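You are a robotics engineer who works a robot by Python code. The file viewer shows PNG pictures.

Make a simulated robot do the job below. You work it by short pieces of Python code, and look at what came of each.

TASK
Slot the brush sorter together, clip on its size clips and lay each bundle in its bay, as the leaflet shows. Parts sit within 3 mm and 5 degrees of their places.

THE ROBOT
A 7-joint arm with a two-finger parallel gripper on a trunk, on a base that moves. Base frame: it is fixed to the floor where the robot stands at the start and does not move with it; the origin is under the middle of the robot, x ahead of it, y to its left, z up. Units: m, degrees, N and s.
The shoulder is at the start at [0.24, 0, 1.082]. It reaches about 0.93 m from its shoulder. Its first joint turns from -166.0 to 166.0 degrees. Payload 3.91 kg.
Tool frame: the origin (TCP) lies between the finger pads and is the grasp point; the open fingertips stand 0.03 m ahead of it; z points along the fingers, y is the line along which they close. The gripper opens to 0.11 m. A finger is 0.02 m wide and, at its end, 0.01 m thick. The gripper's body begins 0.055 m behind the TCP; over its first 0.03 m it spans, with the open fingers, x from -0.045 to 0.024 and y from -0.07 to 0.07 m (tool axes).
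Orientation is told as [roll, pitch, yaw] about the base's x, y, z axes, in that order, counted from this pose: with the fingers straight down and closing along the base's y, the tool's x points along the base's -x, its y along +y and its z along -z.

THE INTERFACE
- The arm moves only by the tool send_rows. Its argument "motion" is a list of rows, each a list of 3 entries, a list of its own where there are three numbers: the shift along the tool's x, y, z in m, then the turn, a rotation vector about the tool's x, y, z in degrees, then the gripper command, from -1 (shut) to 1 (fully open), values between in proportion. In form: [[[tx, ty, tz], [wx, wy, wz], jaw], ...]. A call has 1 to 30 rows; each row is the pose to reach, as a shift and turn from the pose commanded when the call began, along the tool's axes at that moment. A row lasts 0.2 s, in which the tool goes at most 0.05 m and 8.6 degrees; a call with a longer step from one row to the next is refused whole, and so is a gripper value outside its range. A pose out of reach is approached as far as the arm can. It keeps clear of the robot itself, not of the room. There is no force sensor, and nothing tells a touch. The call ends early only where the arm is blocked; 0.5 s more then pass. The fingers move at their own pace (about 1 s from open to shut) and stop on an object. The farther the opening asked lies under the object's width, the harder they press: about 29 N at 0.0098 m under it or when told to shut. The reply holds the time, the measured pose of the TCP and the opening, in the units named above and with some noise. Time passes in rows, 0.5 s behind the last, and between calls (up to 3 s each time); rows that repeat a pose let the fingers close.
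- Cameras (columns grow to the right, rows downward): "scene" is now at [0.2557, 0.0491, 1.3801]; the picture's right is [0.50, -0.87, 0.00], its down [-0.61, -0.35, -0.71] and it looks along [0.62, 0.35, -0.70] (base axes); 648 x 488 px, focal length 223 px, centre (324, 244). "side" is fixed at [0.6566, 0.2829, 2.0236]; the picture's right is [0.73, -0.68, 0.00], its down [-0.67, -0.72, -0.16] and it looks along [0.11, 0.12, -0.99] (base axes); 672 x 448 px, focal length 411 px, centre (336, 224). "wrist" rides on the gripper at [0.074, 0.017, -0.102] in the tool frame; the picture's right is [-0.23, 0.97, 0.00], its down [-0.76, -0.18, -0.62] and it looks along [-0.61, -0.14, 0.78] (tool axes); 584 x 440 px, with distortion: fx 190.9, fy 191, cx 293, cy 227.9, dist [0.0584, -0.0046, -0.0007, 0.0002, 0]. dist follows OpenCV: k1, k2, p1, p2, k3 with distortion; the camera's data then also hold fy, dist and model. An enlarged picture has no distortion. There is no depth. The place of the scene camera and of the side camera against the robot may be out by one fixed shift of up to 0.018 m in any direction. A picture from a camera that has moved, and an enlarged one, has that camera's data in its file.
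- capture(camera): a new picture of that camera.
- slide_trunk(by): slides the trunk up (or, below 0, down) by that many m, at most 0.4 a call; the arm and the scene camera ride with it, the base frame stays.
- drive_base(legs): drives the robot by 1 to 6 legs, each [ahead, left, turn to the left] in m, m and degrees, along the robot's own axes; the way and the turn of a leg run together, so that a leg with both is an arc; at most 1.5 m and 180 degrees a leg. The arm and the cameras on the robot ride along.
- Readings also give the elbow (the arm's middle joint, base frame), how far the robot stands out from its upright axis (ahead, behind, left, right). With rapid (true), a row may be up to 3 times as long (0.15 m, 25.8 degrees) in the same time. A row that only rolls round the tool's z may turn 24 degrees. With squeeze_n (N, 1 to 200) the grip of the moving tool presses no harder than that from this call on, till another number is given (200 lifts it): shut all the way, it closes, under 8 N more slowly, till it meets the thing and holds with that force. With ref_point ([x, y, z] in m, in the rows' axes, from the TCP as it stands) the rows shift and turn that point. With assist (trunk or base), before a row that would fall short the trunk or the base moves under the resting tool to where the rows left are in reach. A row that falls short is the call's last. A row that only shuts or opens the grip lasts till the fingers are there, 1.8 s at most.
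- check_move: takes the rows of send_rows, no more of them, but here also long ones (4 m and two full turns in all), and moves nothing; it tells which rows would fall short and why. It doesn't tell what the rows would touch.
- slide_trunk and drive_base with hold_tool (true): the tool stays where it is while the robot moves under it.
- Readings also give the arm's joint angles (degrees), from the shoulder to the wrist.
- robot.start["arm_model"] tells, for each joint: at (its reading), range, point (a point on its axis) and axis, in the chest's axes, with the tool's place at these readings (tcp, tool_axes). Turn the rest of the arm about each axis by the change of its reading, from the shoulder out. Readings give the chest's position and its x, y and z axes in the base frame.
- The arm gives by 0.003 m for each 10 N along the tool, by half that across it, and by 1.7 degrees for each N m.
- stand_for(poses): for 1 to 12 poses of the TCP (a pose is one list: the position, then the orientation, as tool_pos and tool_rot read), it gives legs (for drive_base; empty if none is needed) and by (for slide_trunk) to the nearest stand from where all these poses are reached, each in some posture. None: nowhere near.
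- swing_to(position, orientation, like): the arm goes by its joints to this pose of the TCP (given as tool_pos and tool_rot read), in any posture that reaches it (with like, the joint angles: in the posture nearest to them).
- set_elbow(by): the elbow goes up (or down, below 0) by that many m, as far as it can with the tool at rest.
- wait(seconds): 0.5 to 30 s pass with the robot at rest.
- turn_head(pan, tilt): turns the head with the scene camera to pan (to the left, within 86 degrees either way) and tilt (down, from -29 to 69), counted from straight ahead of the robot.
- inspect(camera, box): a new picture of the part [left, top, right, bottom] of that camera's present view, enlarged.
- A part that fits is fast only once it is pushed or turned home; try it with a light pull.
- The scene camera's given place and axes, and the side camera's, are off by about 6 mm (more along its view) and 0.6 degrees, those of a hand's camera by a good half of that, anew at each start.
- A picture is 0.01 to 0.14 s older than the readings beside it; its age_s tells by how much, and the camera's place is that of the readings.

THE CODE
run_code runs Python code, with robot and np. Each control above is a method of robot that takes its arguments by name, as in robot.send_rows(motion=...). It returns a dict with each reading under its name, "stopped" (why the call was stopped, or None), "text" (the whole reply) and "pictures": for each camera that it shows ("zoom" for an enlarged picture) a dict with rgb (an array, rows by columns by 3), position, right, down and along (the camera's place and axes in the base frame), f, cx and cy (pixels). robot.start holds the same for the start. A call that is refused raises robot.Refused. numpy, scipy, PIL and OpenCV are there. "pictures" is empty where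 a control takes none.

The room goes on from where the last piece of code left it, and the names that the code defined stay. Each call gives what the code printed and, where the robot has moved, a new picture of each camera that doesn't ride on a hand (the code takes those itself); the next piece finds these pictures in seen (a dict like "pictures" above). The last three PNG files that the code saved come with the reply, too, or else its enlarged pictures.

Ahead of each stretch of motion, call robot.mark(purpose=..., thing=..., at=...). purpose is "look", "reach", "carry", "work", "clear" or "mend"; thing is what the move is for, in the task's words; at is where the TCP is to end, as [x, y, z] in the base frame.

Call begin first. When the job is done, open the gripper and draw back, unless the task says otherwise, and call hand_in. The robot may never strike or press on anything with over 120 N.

Request:
begin()

```text
The code runs in /workdir/runs/start0.
t: 0.0
tool_pos: [0.6199, -0.1725, 1.0645]
tool_rot: [0.0, -0.1, 0.0]
width: 0.11
joint angles: [85.5, 108.9, -72.9, 112.9, -65.8, 97.5, -148.1]
elbow: [0.3015, -0.3342, 1.2055]
trunk travel left (down, up): [-0.597, 0.085]
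robot x, y, heading: [0.0028, -0.0004, -0.1]
stands out: [0.669, 0.34, 0.34, 0.408]
chest position: [0.1404, -0.0006, 1.0822]
chest axes: [[1.0, 0.0, 0.0], [0.0, 1.0, 0.0], [0.0, 0.0, 1.0]]
head pan, tilt: [29.8, 44.5]
at 0 s; pictures: scene, side
```

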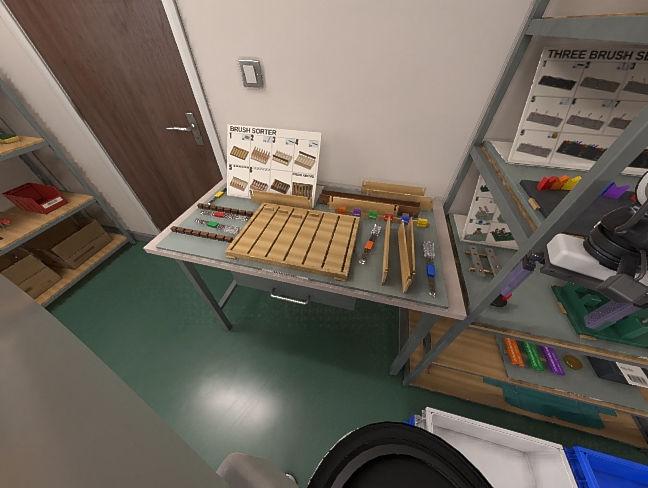

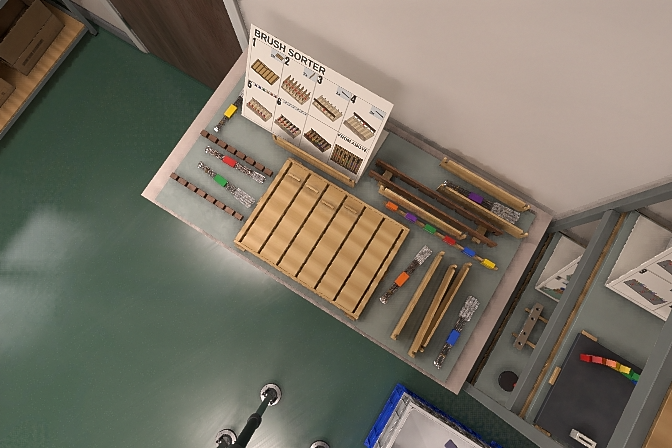

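```python
import pprint
print(robot.start.keys())
pprint.pprint({k:v for k,v in robot.start.items() if k not in('pictures','text')})
for k,p in robot.start['pictures'].items():
    print(k,{a:b for a,b in p.items() if a!='rgb'})
r=robot.inspect(camera='scene',box=[218,115,330,210])
r=robot.inspect(camera='side',box=[235,20,400,185])
print(r['text'])
```

```text
dict_keys(['stopped', 'text', 't', 'tool_pos', 'tool_rot', 'width', 'joint angles', 'elbow', 'trunk travel left (down, up)', 'robot x, y, heading', 'stands out', 'chest position', 'chest axes', 'head pan, tilt', 'pictures', 'arm_model'])
{'arm_model': {'at': [85.46, 108.9, -72.89, 112.86, -65.79, 97.48, -148.12],
               'axis': [[0.0, 0.0, -1.0],
                        [-0.9969, -0.0791, 0.0],
                        [0.0749, -0.9431, 0.324],
                        [-0.3178, 0.2854, 0.9042],
                        [0.8419, 0.5236, 0.1307],
                        [-0.5281, 0.8492, -0.0002],
                        [0.0005, 0.0001, -1.0]],
               'point': [[0.1, 0.0, 0.1],
                         [0.1, 0.0, 0.0],
                         [0.1081, -0.1019, 0.035],
                         [0.1603, -0.3335, 0.1265],
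                         [0.2727, -0.3015, 0.1559],
                         [0.4788, -0.1733, 0.1879],
                         [0.4788, -0.1733, 0.1179]],
               'range': [[-164.0, 164.0],
                         [-66.0, 124.0],
                         [-147.0, 147.0],
                         [2.0, 147.0],
                         [-164.0, 164.0],
                         [-115.0, 115.0],
                         [-172.0, 172.0]],
               'slides': [False, False, False, False, False, False, False],
               'tcp': [0.4789, -0.1733, -0.0171],
               'tool_axes': [[-1.0, 0.0001, -0.0005],
                             [0.0001, 1.0, 0.0001],
                             [0.0005, 0.0001, -1.0]]},
 'chest axes': [[1.0, 0.0, 0.0], [0.0, 1.0, 0.0], [0.0, 0.0, 1.0]],
 'chest position': [0.1404, -0.0006, 1.0822],
 'elbow': [0.3015, -0.3342, 1.2055],
 'head pan, tilt': [29.8, 44.5],
 'joint angles': [85.5, 108.9, -72.9, 112.9, -65.8, 97.5, -148.1],
 'robot x, y, heading': [0.0028, -0.0004, -0.1],
 'stands out': [0.669, 0.34, 0.34, 0.408],
 'stopped': None,
 't': 0.0,
 'tool_pos': [0.6199, -0.1725, 1.0645],
 'tool_rot': [0.0, -0.1, 0.0],
 'trunk travel left (down, up)': [-0.597, 0.085],
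 'width': 0.11}
scene {'position': array([0.2557, 0.0491, 1.3801]), 'right': array([ 0.4968, -0.8679,  0.    ]), 'down': array([-0.608 , -0.348 , -0.7136]), 'along': array([ 0.6193,  0.3545, -0.7005]), 'f': 223.4, 'cx': 324.0, 'cy': 244.0, 'age_s': 0.047}
wrist {'position': array([ 0.545 , -0.1555,  1.1682]), 'right': array([0.2274, 0.9738, 0.    ]), 'down': array([ 0.7612, -0.1777,  0.6237]), 'along': array([ 0.6074, -0.1418, -0.7817]), 'f': 190.9, 'cx': 293.0, 'cy': 227.9, 'fy': 191.0, 'dist': array([ 0.0584, -0.0046, -0.0007,  0.0002,  0.    ]), 'model': 'radial', 'age_s': 0.035}
side {'position': array([0.6566, 0.2829, 2.0236]), 'right': array([ 0.7343, -0.6788,  0.    ]), 'down': array([-0.6697, -0.7244, -0.1634]), 'along': array([ 0.1109,  0.12  , -0.9866]), 'f': 410.8, 'cx': 336.0, 'cy': 224.0, 'age_s': 0.045}
2.71 times; it has an f, cx and cy of its own
at 0 s; pictures: 002_zoom.png, 003_zoom.png
```

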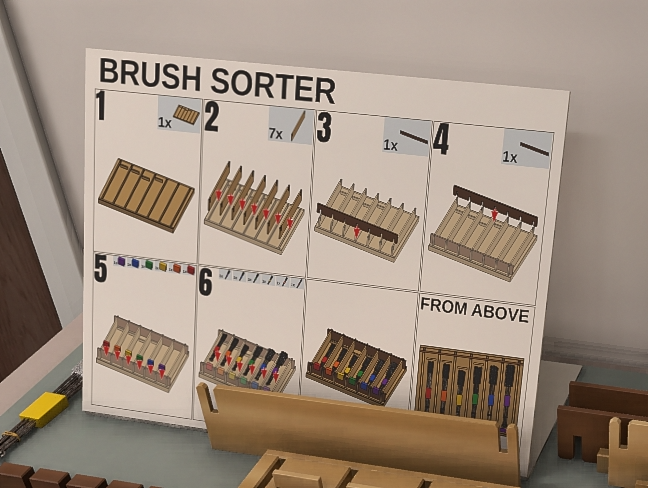

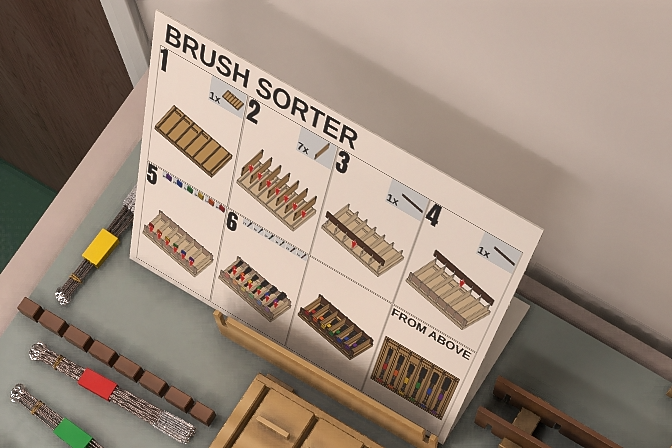

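```python
from PIL import Image
import cv2
def zoom(cam,box,name=None):
    r=robot.inspect(camera=cam,box=box)
    p=r['pictures']['zoom']
    if name: Image.fromarray(p['rgb']).save(name)
    return p
def up(p,name,s=2):
    im=Image.fromarray(p['rgb']); im=im.resize((int(im.width*s),int(im.height*s)),Image.LANCZOS); im.save(name)
p=zoom('side',[245,45,345,112]);up(p,'a.png')
p=zoom('side',[300,75,400,142]);up(p,'b.png')
p=zoom('side',[240,85,340,152]);up(p,'c.png')
```

```text
at 0 s; pictures: a.png, b.png, c.png
```

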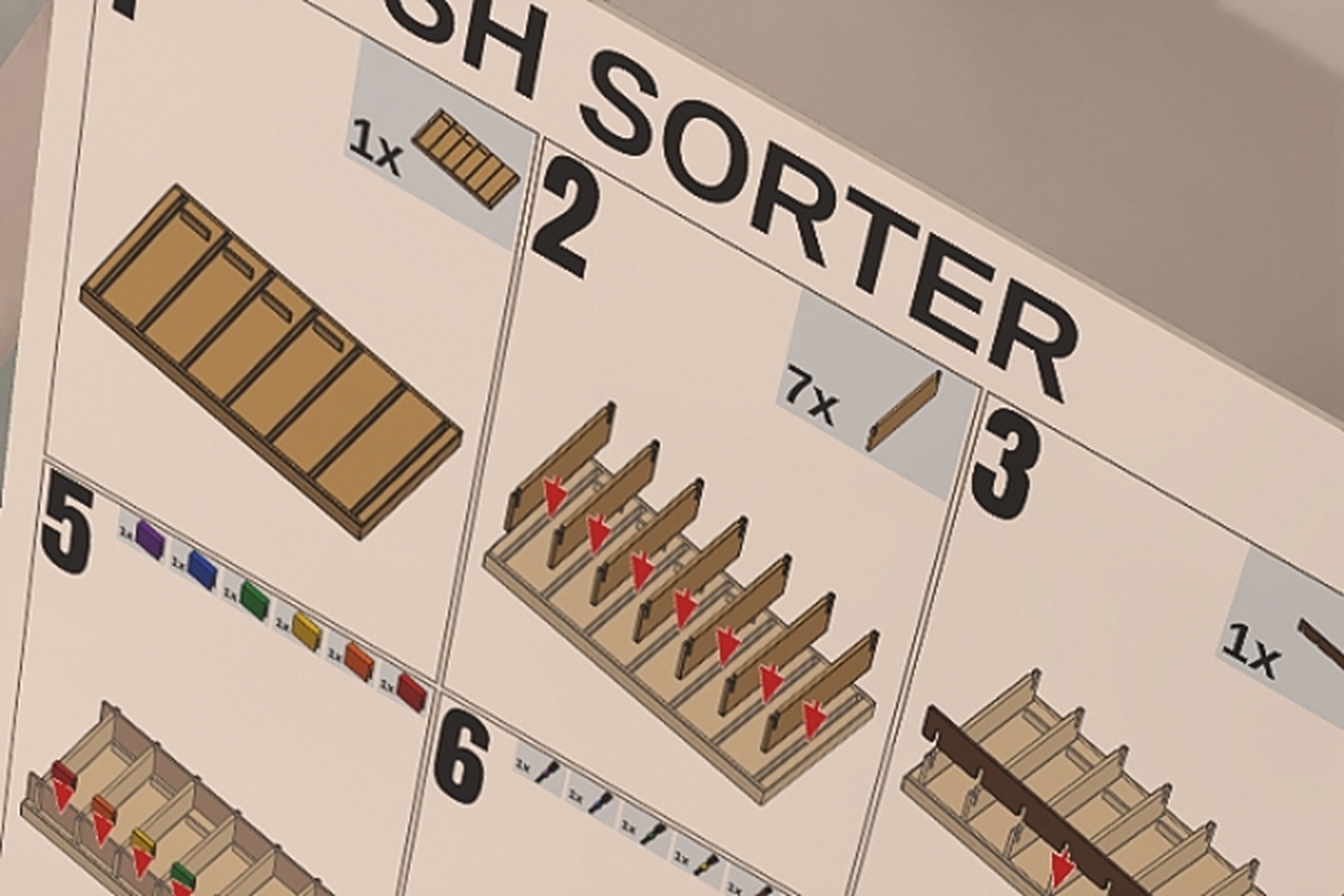

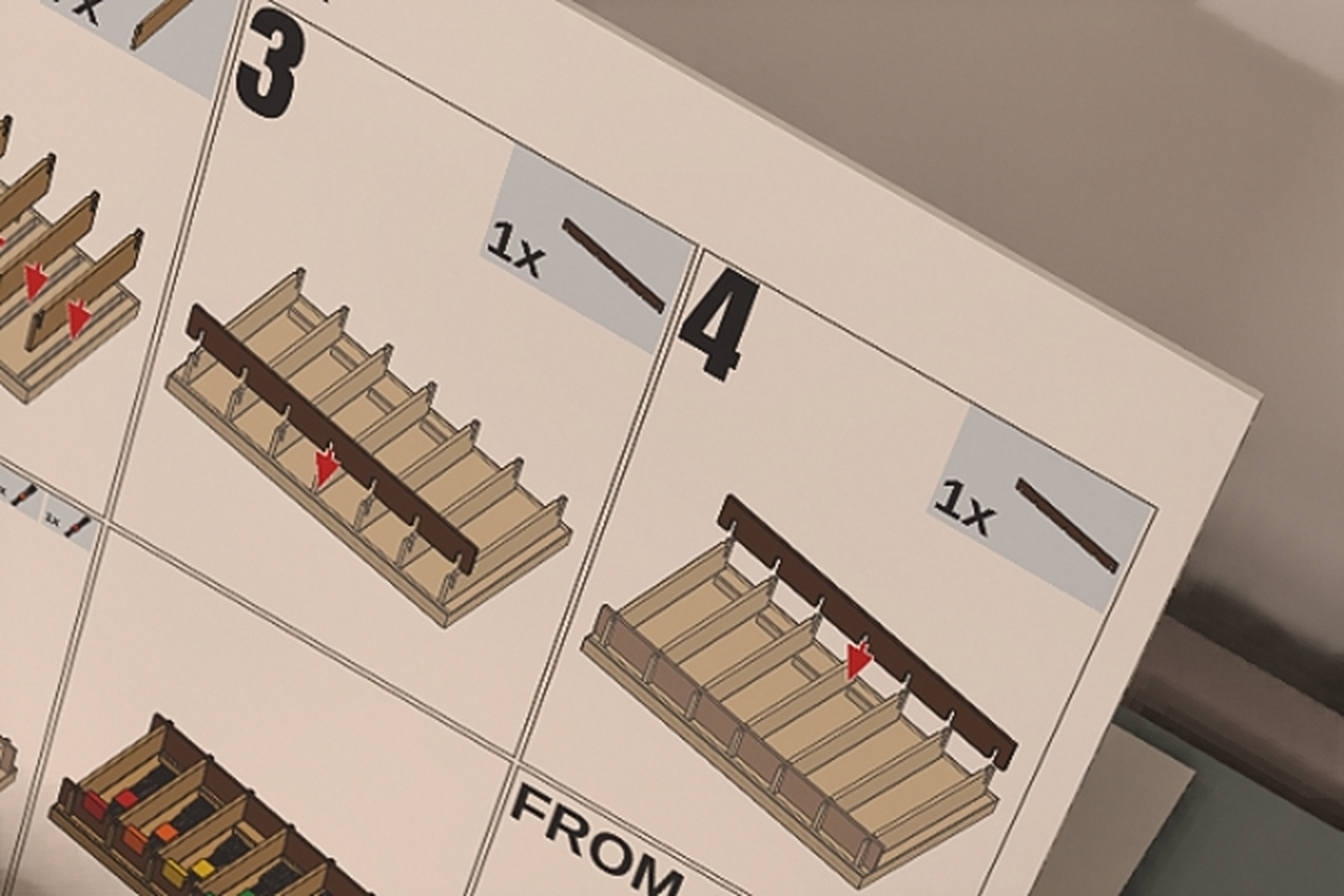

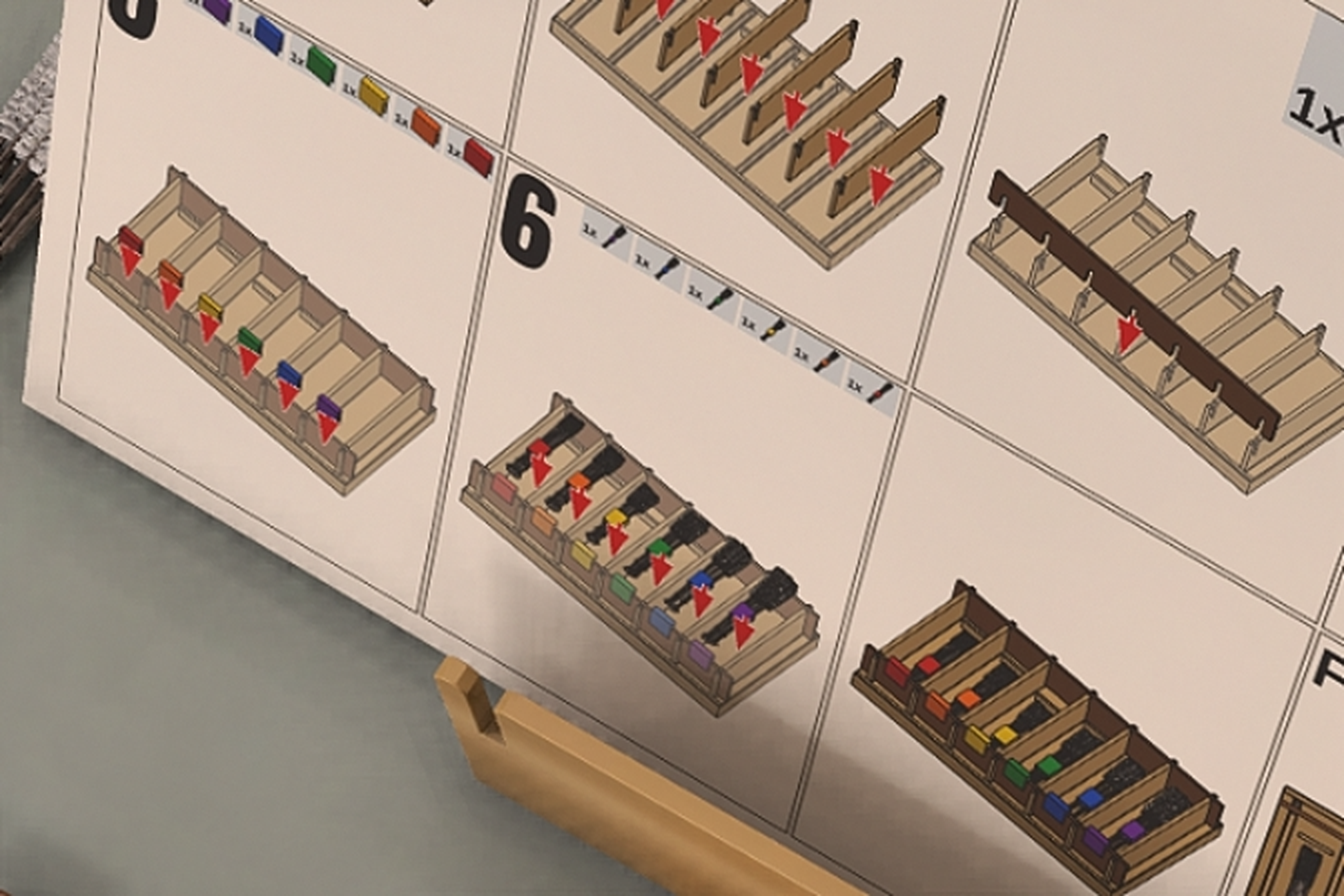

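```python
p=zoom('side',[295,118,395,185]);up(p,'a.png')
p=zoom('scene',[222,160,280,205]);up(p,'b.png')
p=zoom('scene',[268,160,326,205]);up(p,'c.png')
```

```text
at 0 s; pictures: a.png, b.png, c.png
```

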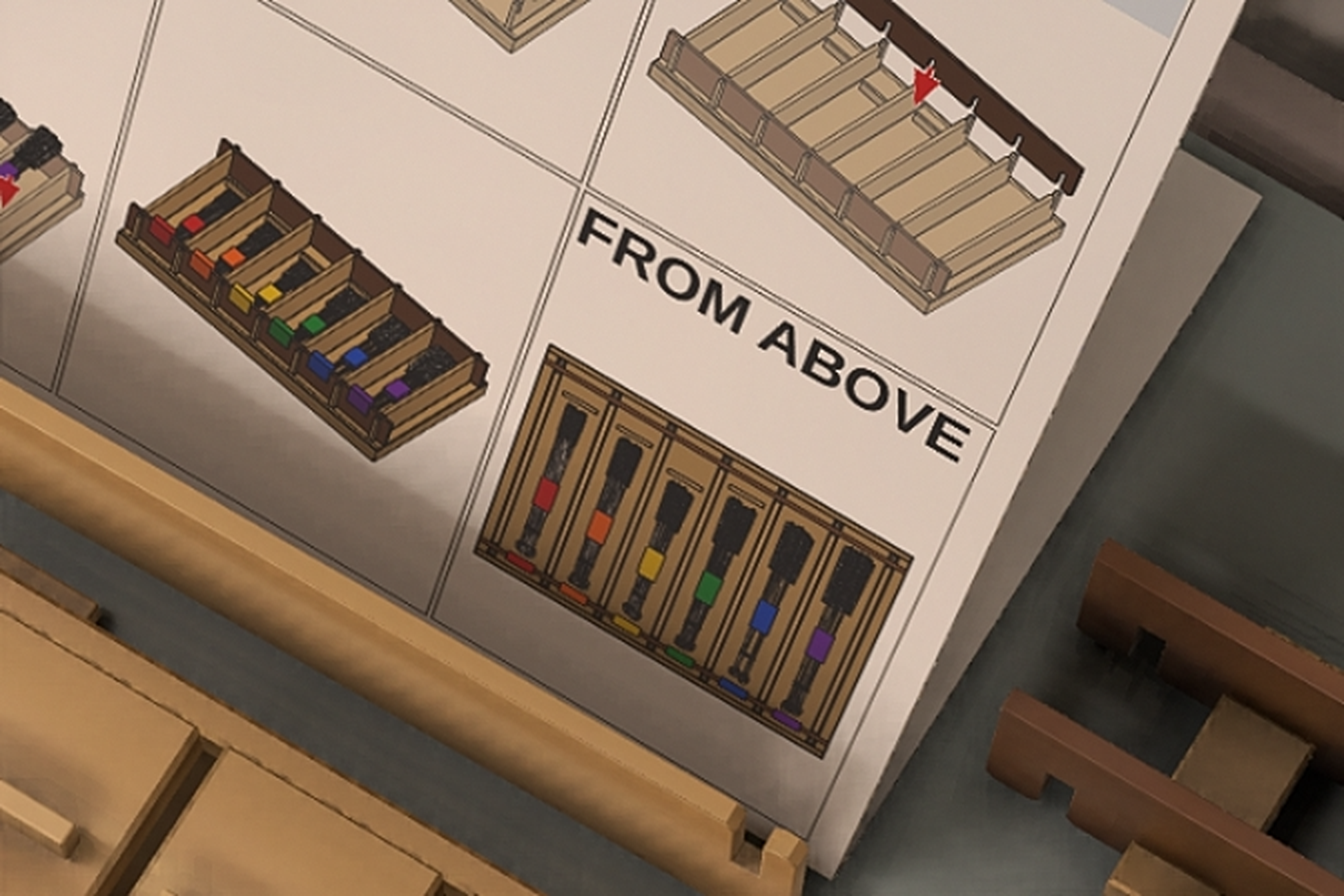

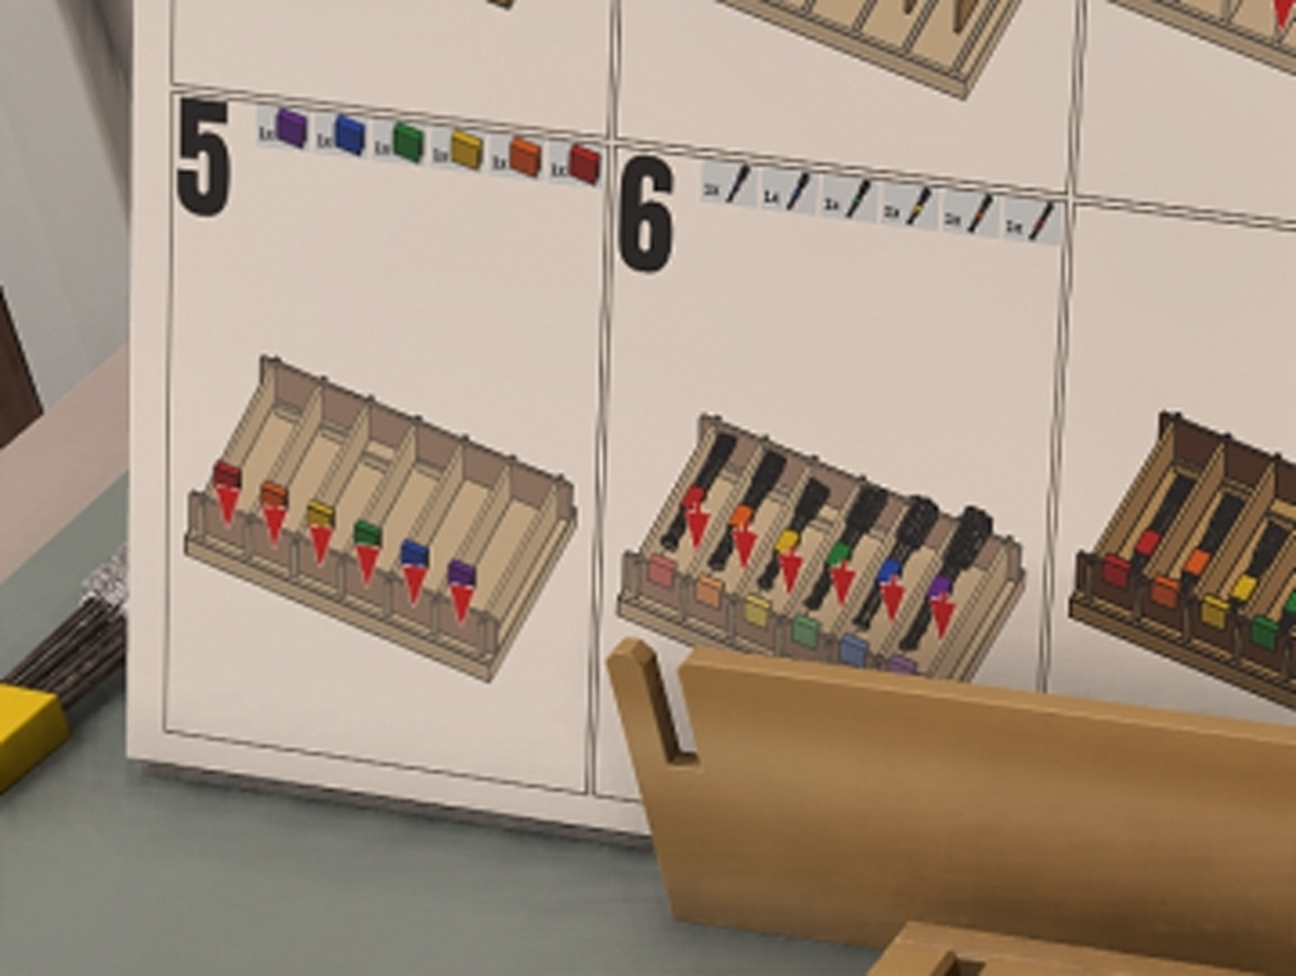

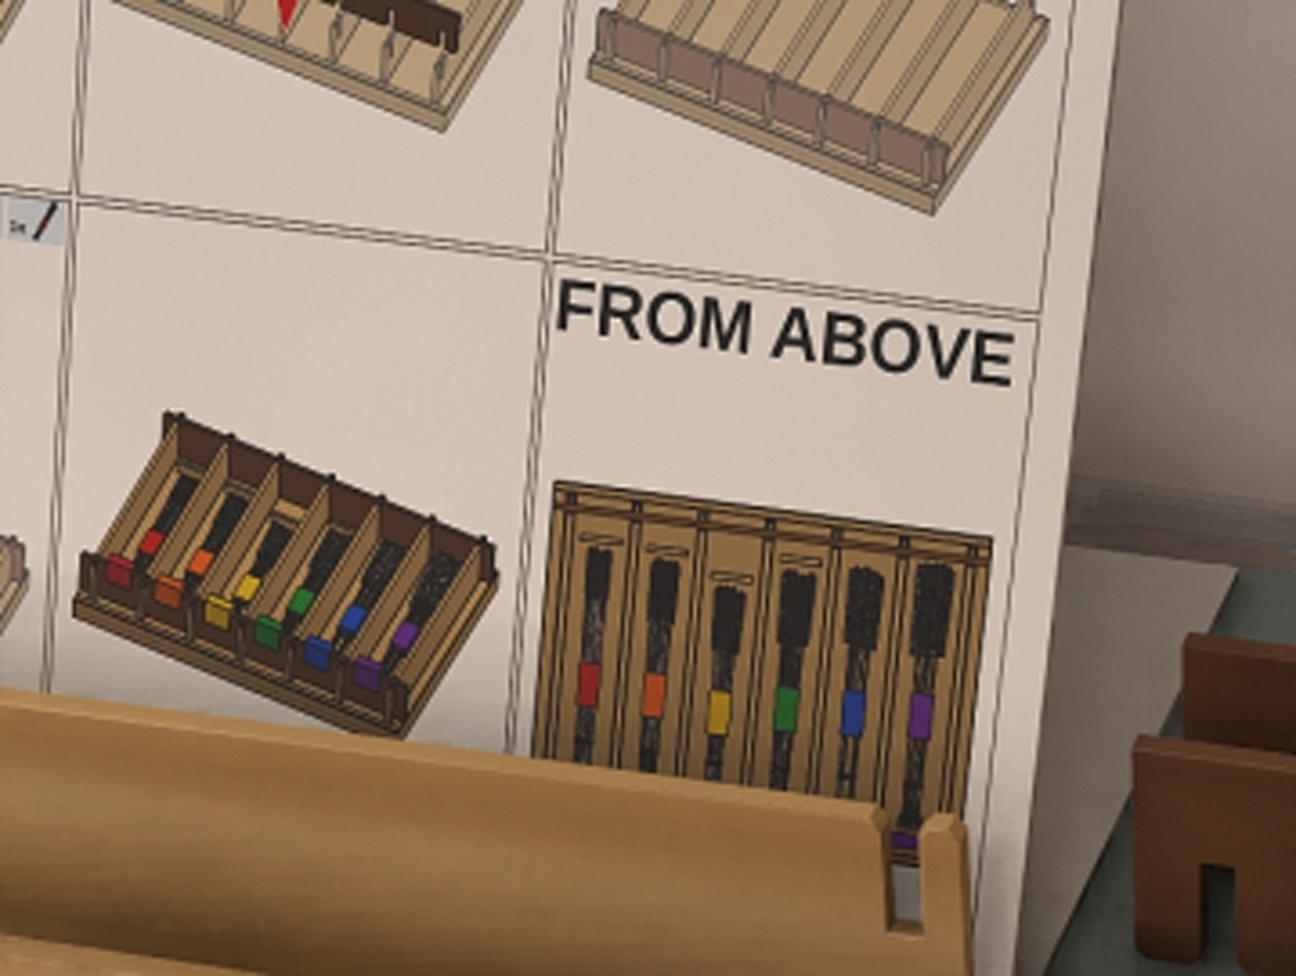

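```python
p=zoom('side',[135,90,345,230]);up(p,'a.png')
p=zoom('side',[360,140,555,270]);up(p,'b.png')
p=zoom('side',[330,235,540,375]);up(p,'c.png')
```

```text
at 0 s; pictures: a.png, b.png, c.png
```

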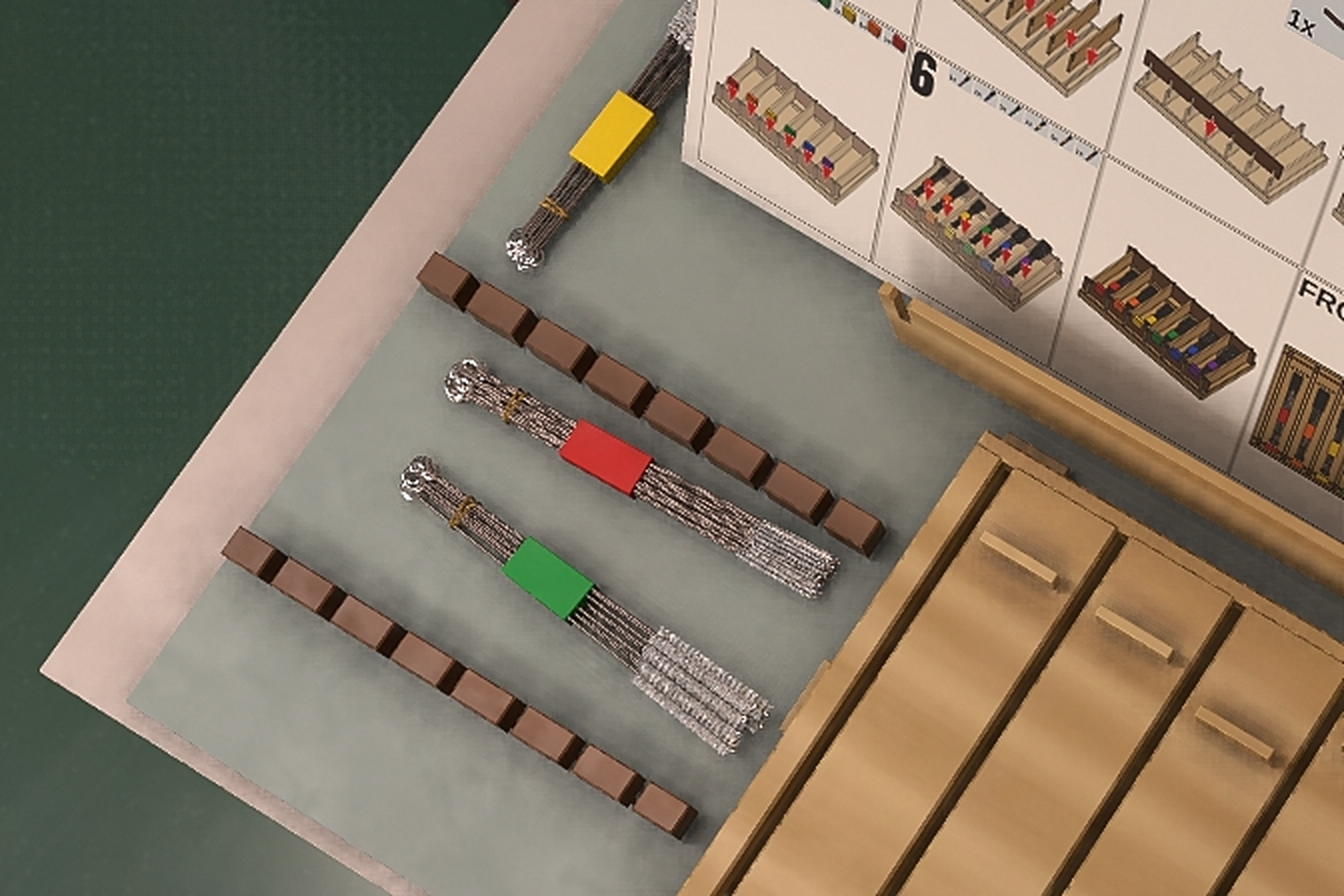

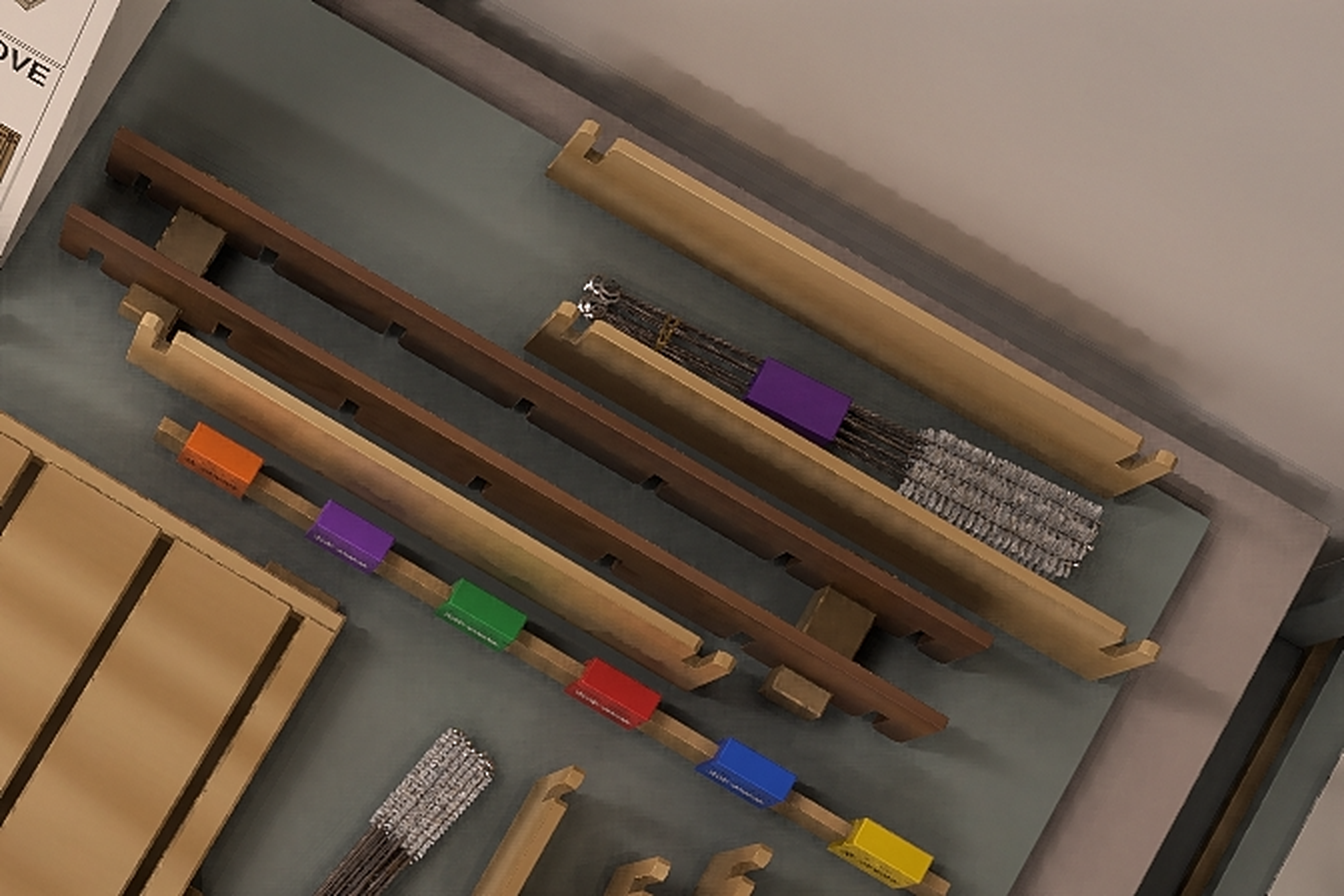

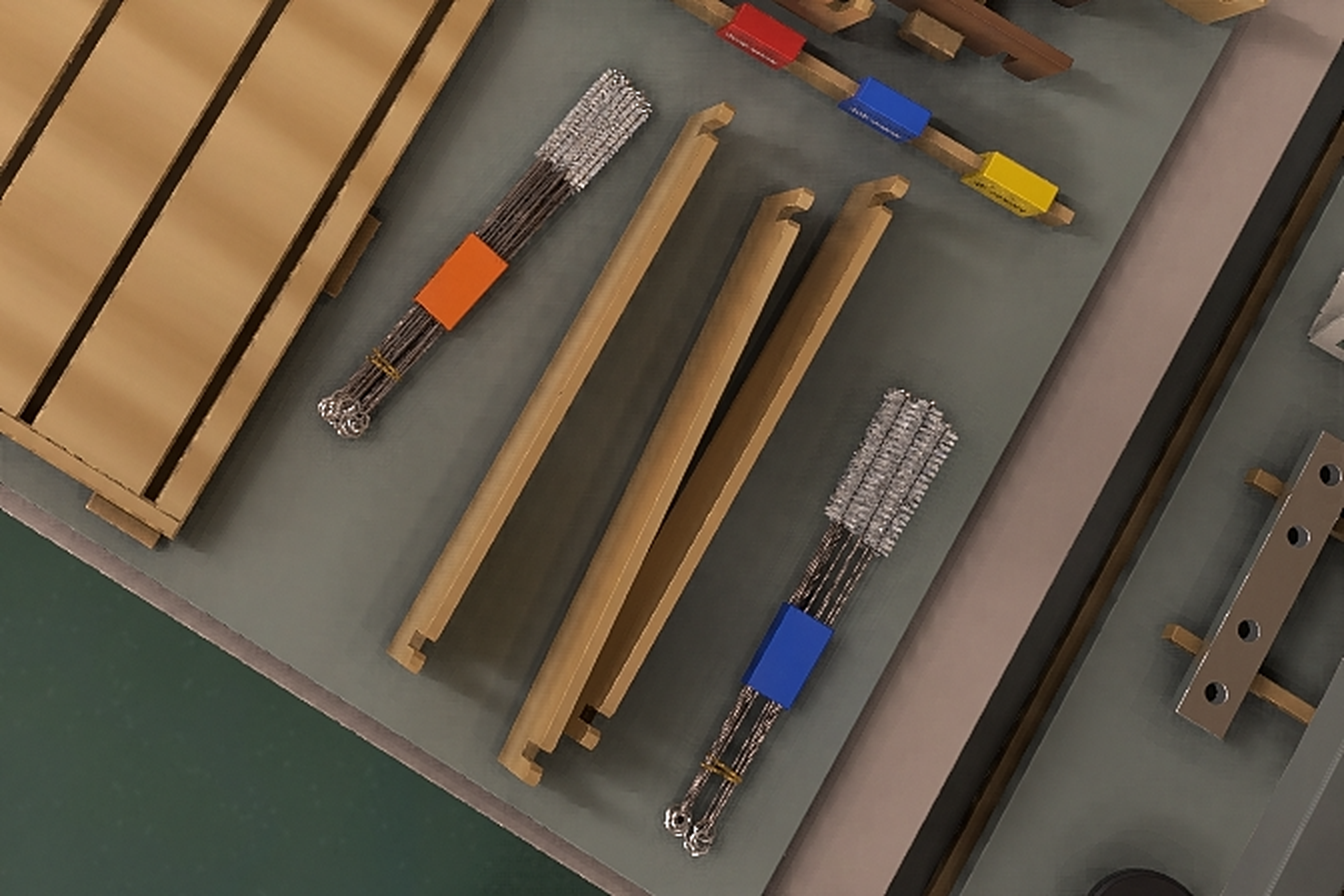

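```python
p=zoom('scene',[155,175,275,265]);up(p,'a.png')
p=zoom('scene',[315,170,445,268]);up(p,'b.png')
p=zoom('scene',[335,205,465,303]);up(p,'c.png')
```

```text
at 0 s; pictures: a.png, b.png, c.png
```

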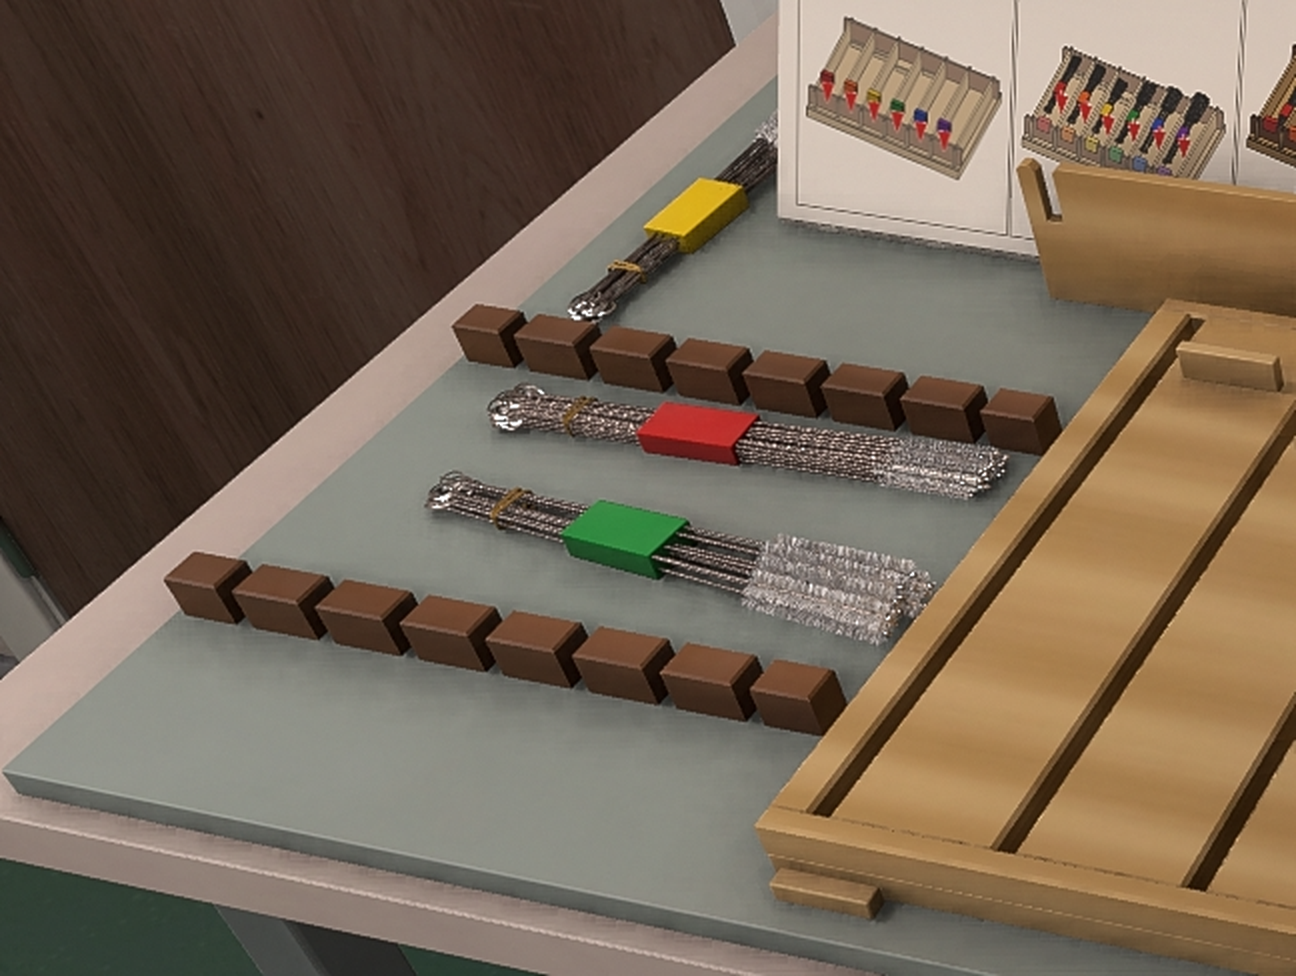

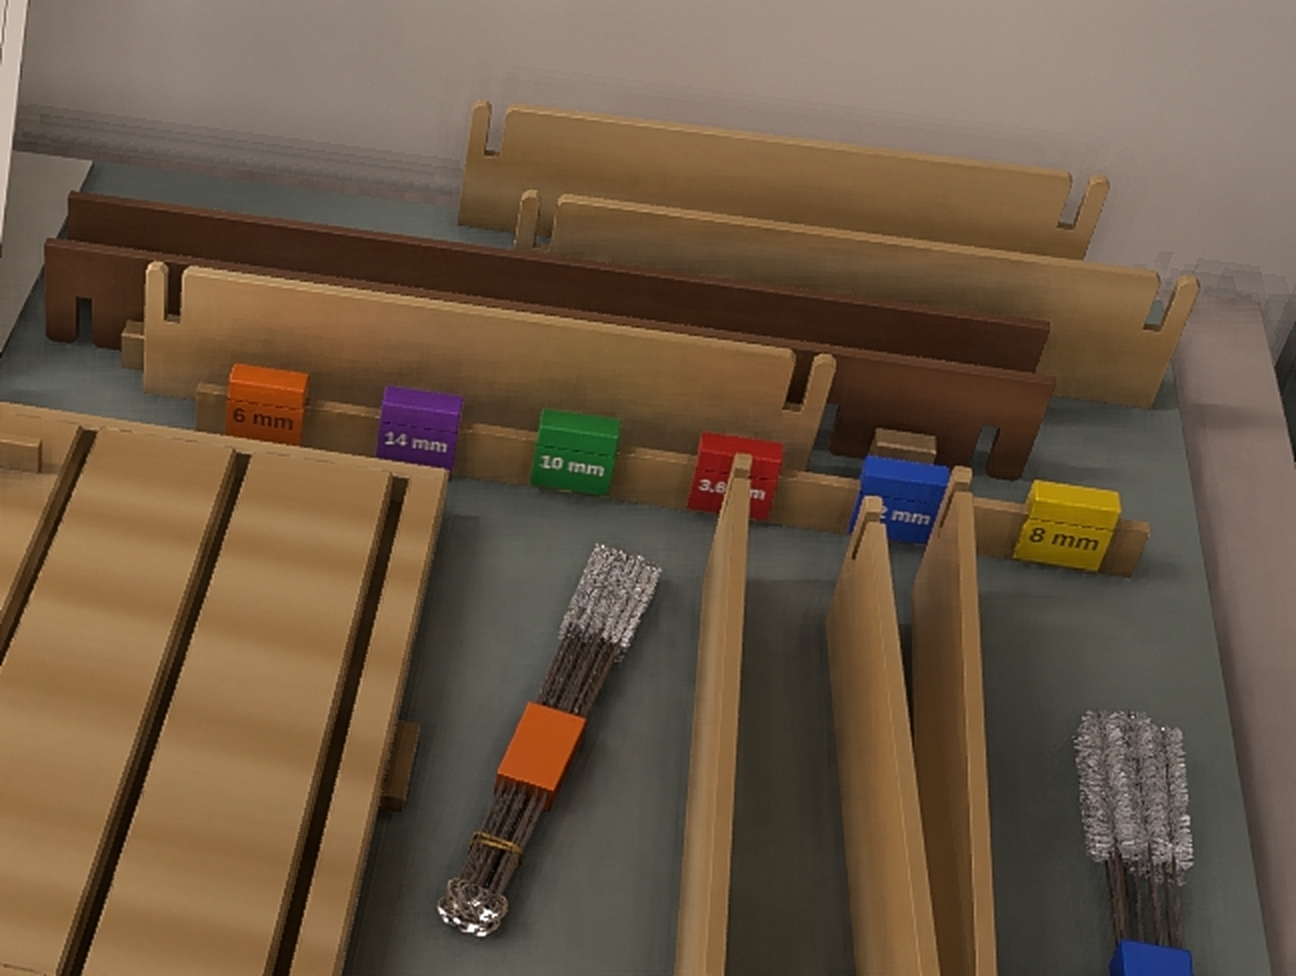

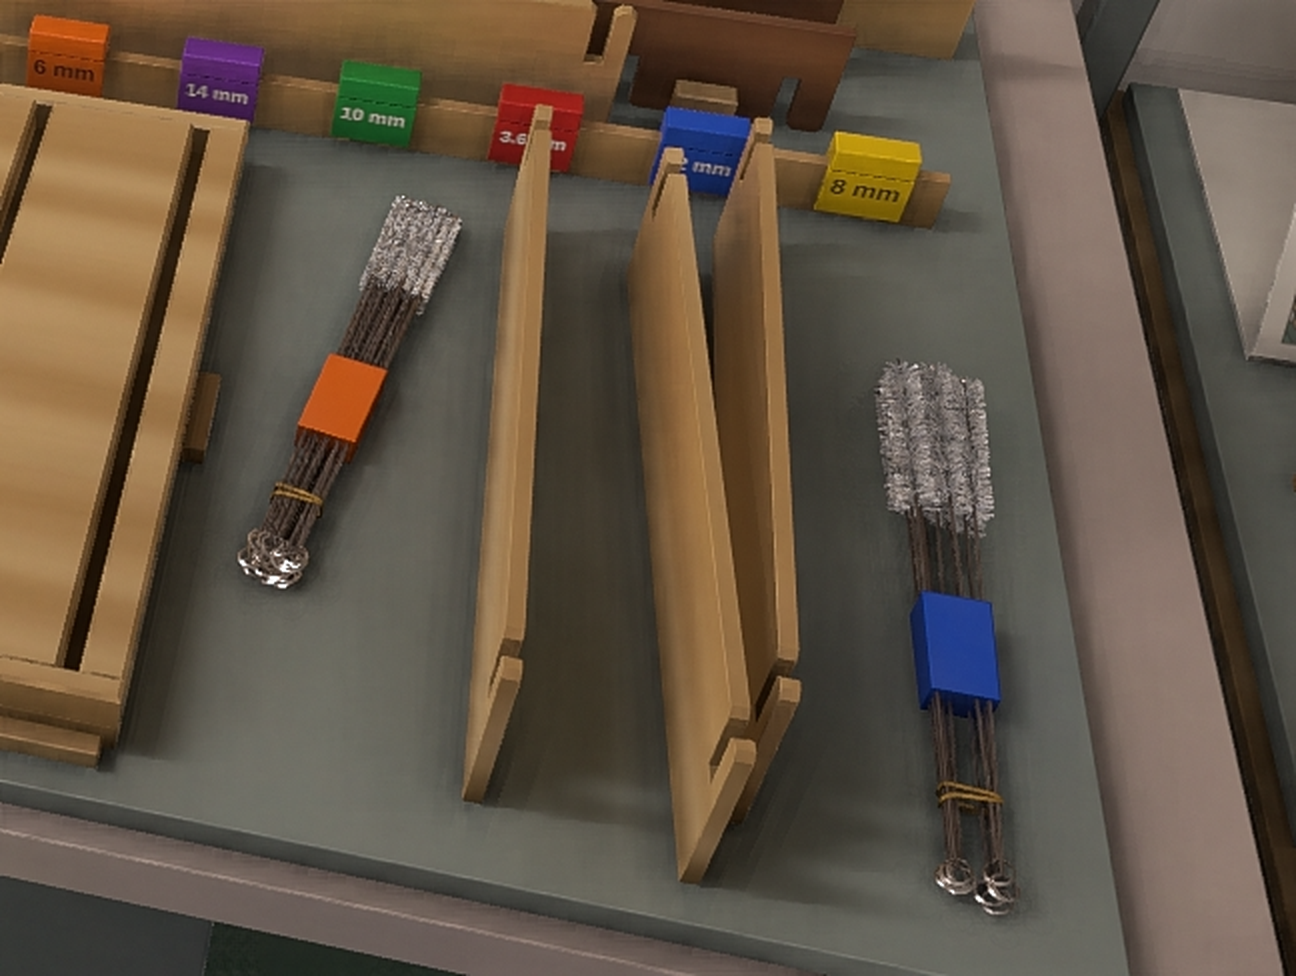

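```python
import pickle
def info(p): return {a:b for a,b in p.items() if a!='rgb'}
p=zoom('side',[330,235,442,309]); print(info(p),p['rgb'].shape)
p=zoom('scene',[330,235,438,316]); print(info(p),p['rgb'].shape)
def mosaic(cam,box,S=6):
    base=robot.capture(camera=cam)['pictures'][cam]
    H,W=base['rgb'].shape[:2]
    tw,th=int(W//S),int(H//S)
    l,t,r_,b=box
    out=np.zeros((int((b-t)*S),int((r_-l)*S),3),np.uint8)
    F=base['f']*S; CX=(base['cx']-l)*S; CY=(base['cy']-t)*S
    for y in range(t,b,th-4):
        for x in range(l,r_,tw-4):
            x0=min(x,W-tw); y0=min(y,H-th)
            p=zoom(cam,[x0,y0,x0+tw,y0+th])
            k=F/p['f']
            M=np.array([[k,0,CX-k*p['cx']+ (k-1)*0.5],[0,k,CY-k*p['cy']+(k-1)*0.5]])
            w=cv2.warpAffine(p['rgb'],M,(out.shape[1],out.shape[0]),flags=cv2.INTER_CUBIC)
            m=np.zeros(p['rgb'].shape[:2],np.uint8); m[3:-3,3:-3]=255
            m=cv2.warpAffine(m,M,(out.shape[1],out.shape[0]),flags=cv2.INTER_NEAREST)>0
            out[m]=w[m]
    q=dict(info(p)); q.update(rgb=out,f=F,cx=CX,cy=CY)
    return q
Mside=mosaic('side',[135,80,560,400])
Mscene=mosaic('scene',[138,175,470,325])
Image.fromarray(Mside['rgb']).save('a.png');Image.fromarray(Mscene['rgb']).save('b.png')
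pickle.dump((Mside,Mscene),open('m0.pkl','wb'))
print(info(Mside),info(Mscene))
```

```text
{'position': array([0.6566, 0.2829, 2.0236]), 'right': array([ 0.7343, -0.6788,  0.    ]), 'down': array([-0.6697, -0.7244, -0.1634]), 'along': array([ 0.1109,  0.12  , -0.9866]), 'f': 2464.7, 'cx': 36.0, 'cy': -64.0, 'age_s': 0.045} (448, 672, 3)
{'position': array([0.2557, 0.0491, 1.3801]), 'right': array([ 0.4968, -0.8679,  0.    ]), 'down': array([-0.608 , -0.348 , -0.7136]), 'along': array([ 0.6193,  0.3545, -0.7005]), 'f': 1340.2, 'cx': -36.0, 'cy': 55.0, 'age_s': 0.047} (488, 648, 3)
{'position': array([0.6566, 0.2829, 2.0236]), 'right': array([ 0.7343, -0.6788,  0.    ]), 'down': array([-0.6697, -0.7244, -0.1634]), 'along': array([ 0.1109,  0.12  , -0.9866]), 'f': 2464.8, 'cx': 1206.0, 'cy': 864.0, 'age_s': 0.045} {'position': array([0.2557, 0.0491, 1.3801]), 'right': array([ 0.4968, -0.8679,  0.    ]), 'down': array([-0.608 , -0.348 , -0.7136]), 'along': array([ 0.6193,  0.3545, -0.7005]), 'f': 1340.4, 'cx': 1116.0, 'cy': 414.0, 'age_s': 0.047}
at 0 s; pictures: b.png
```

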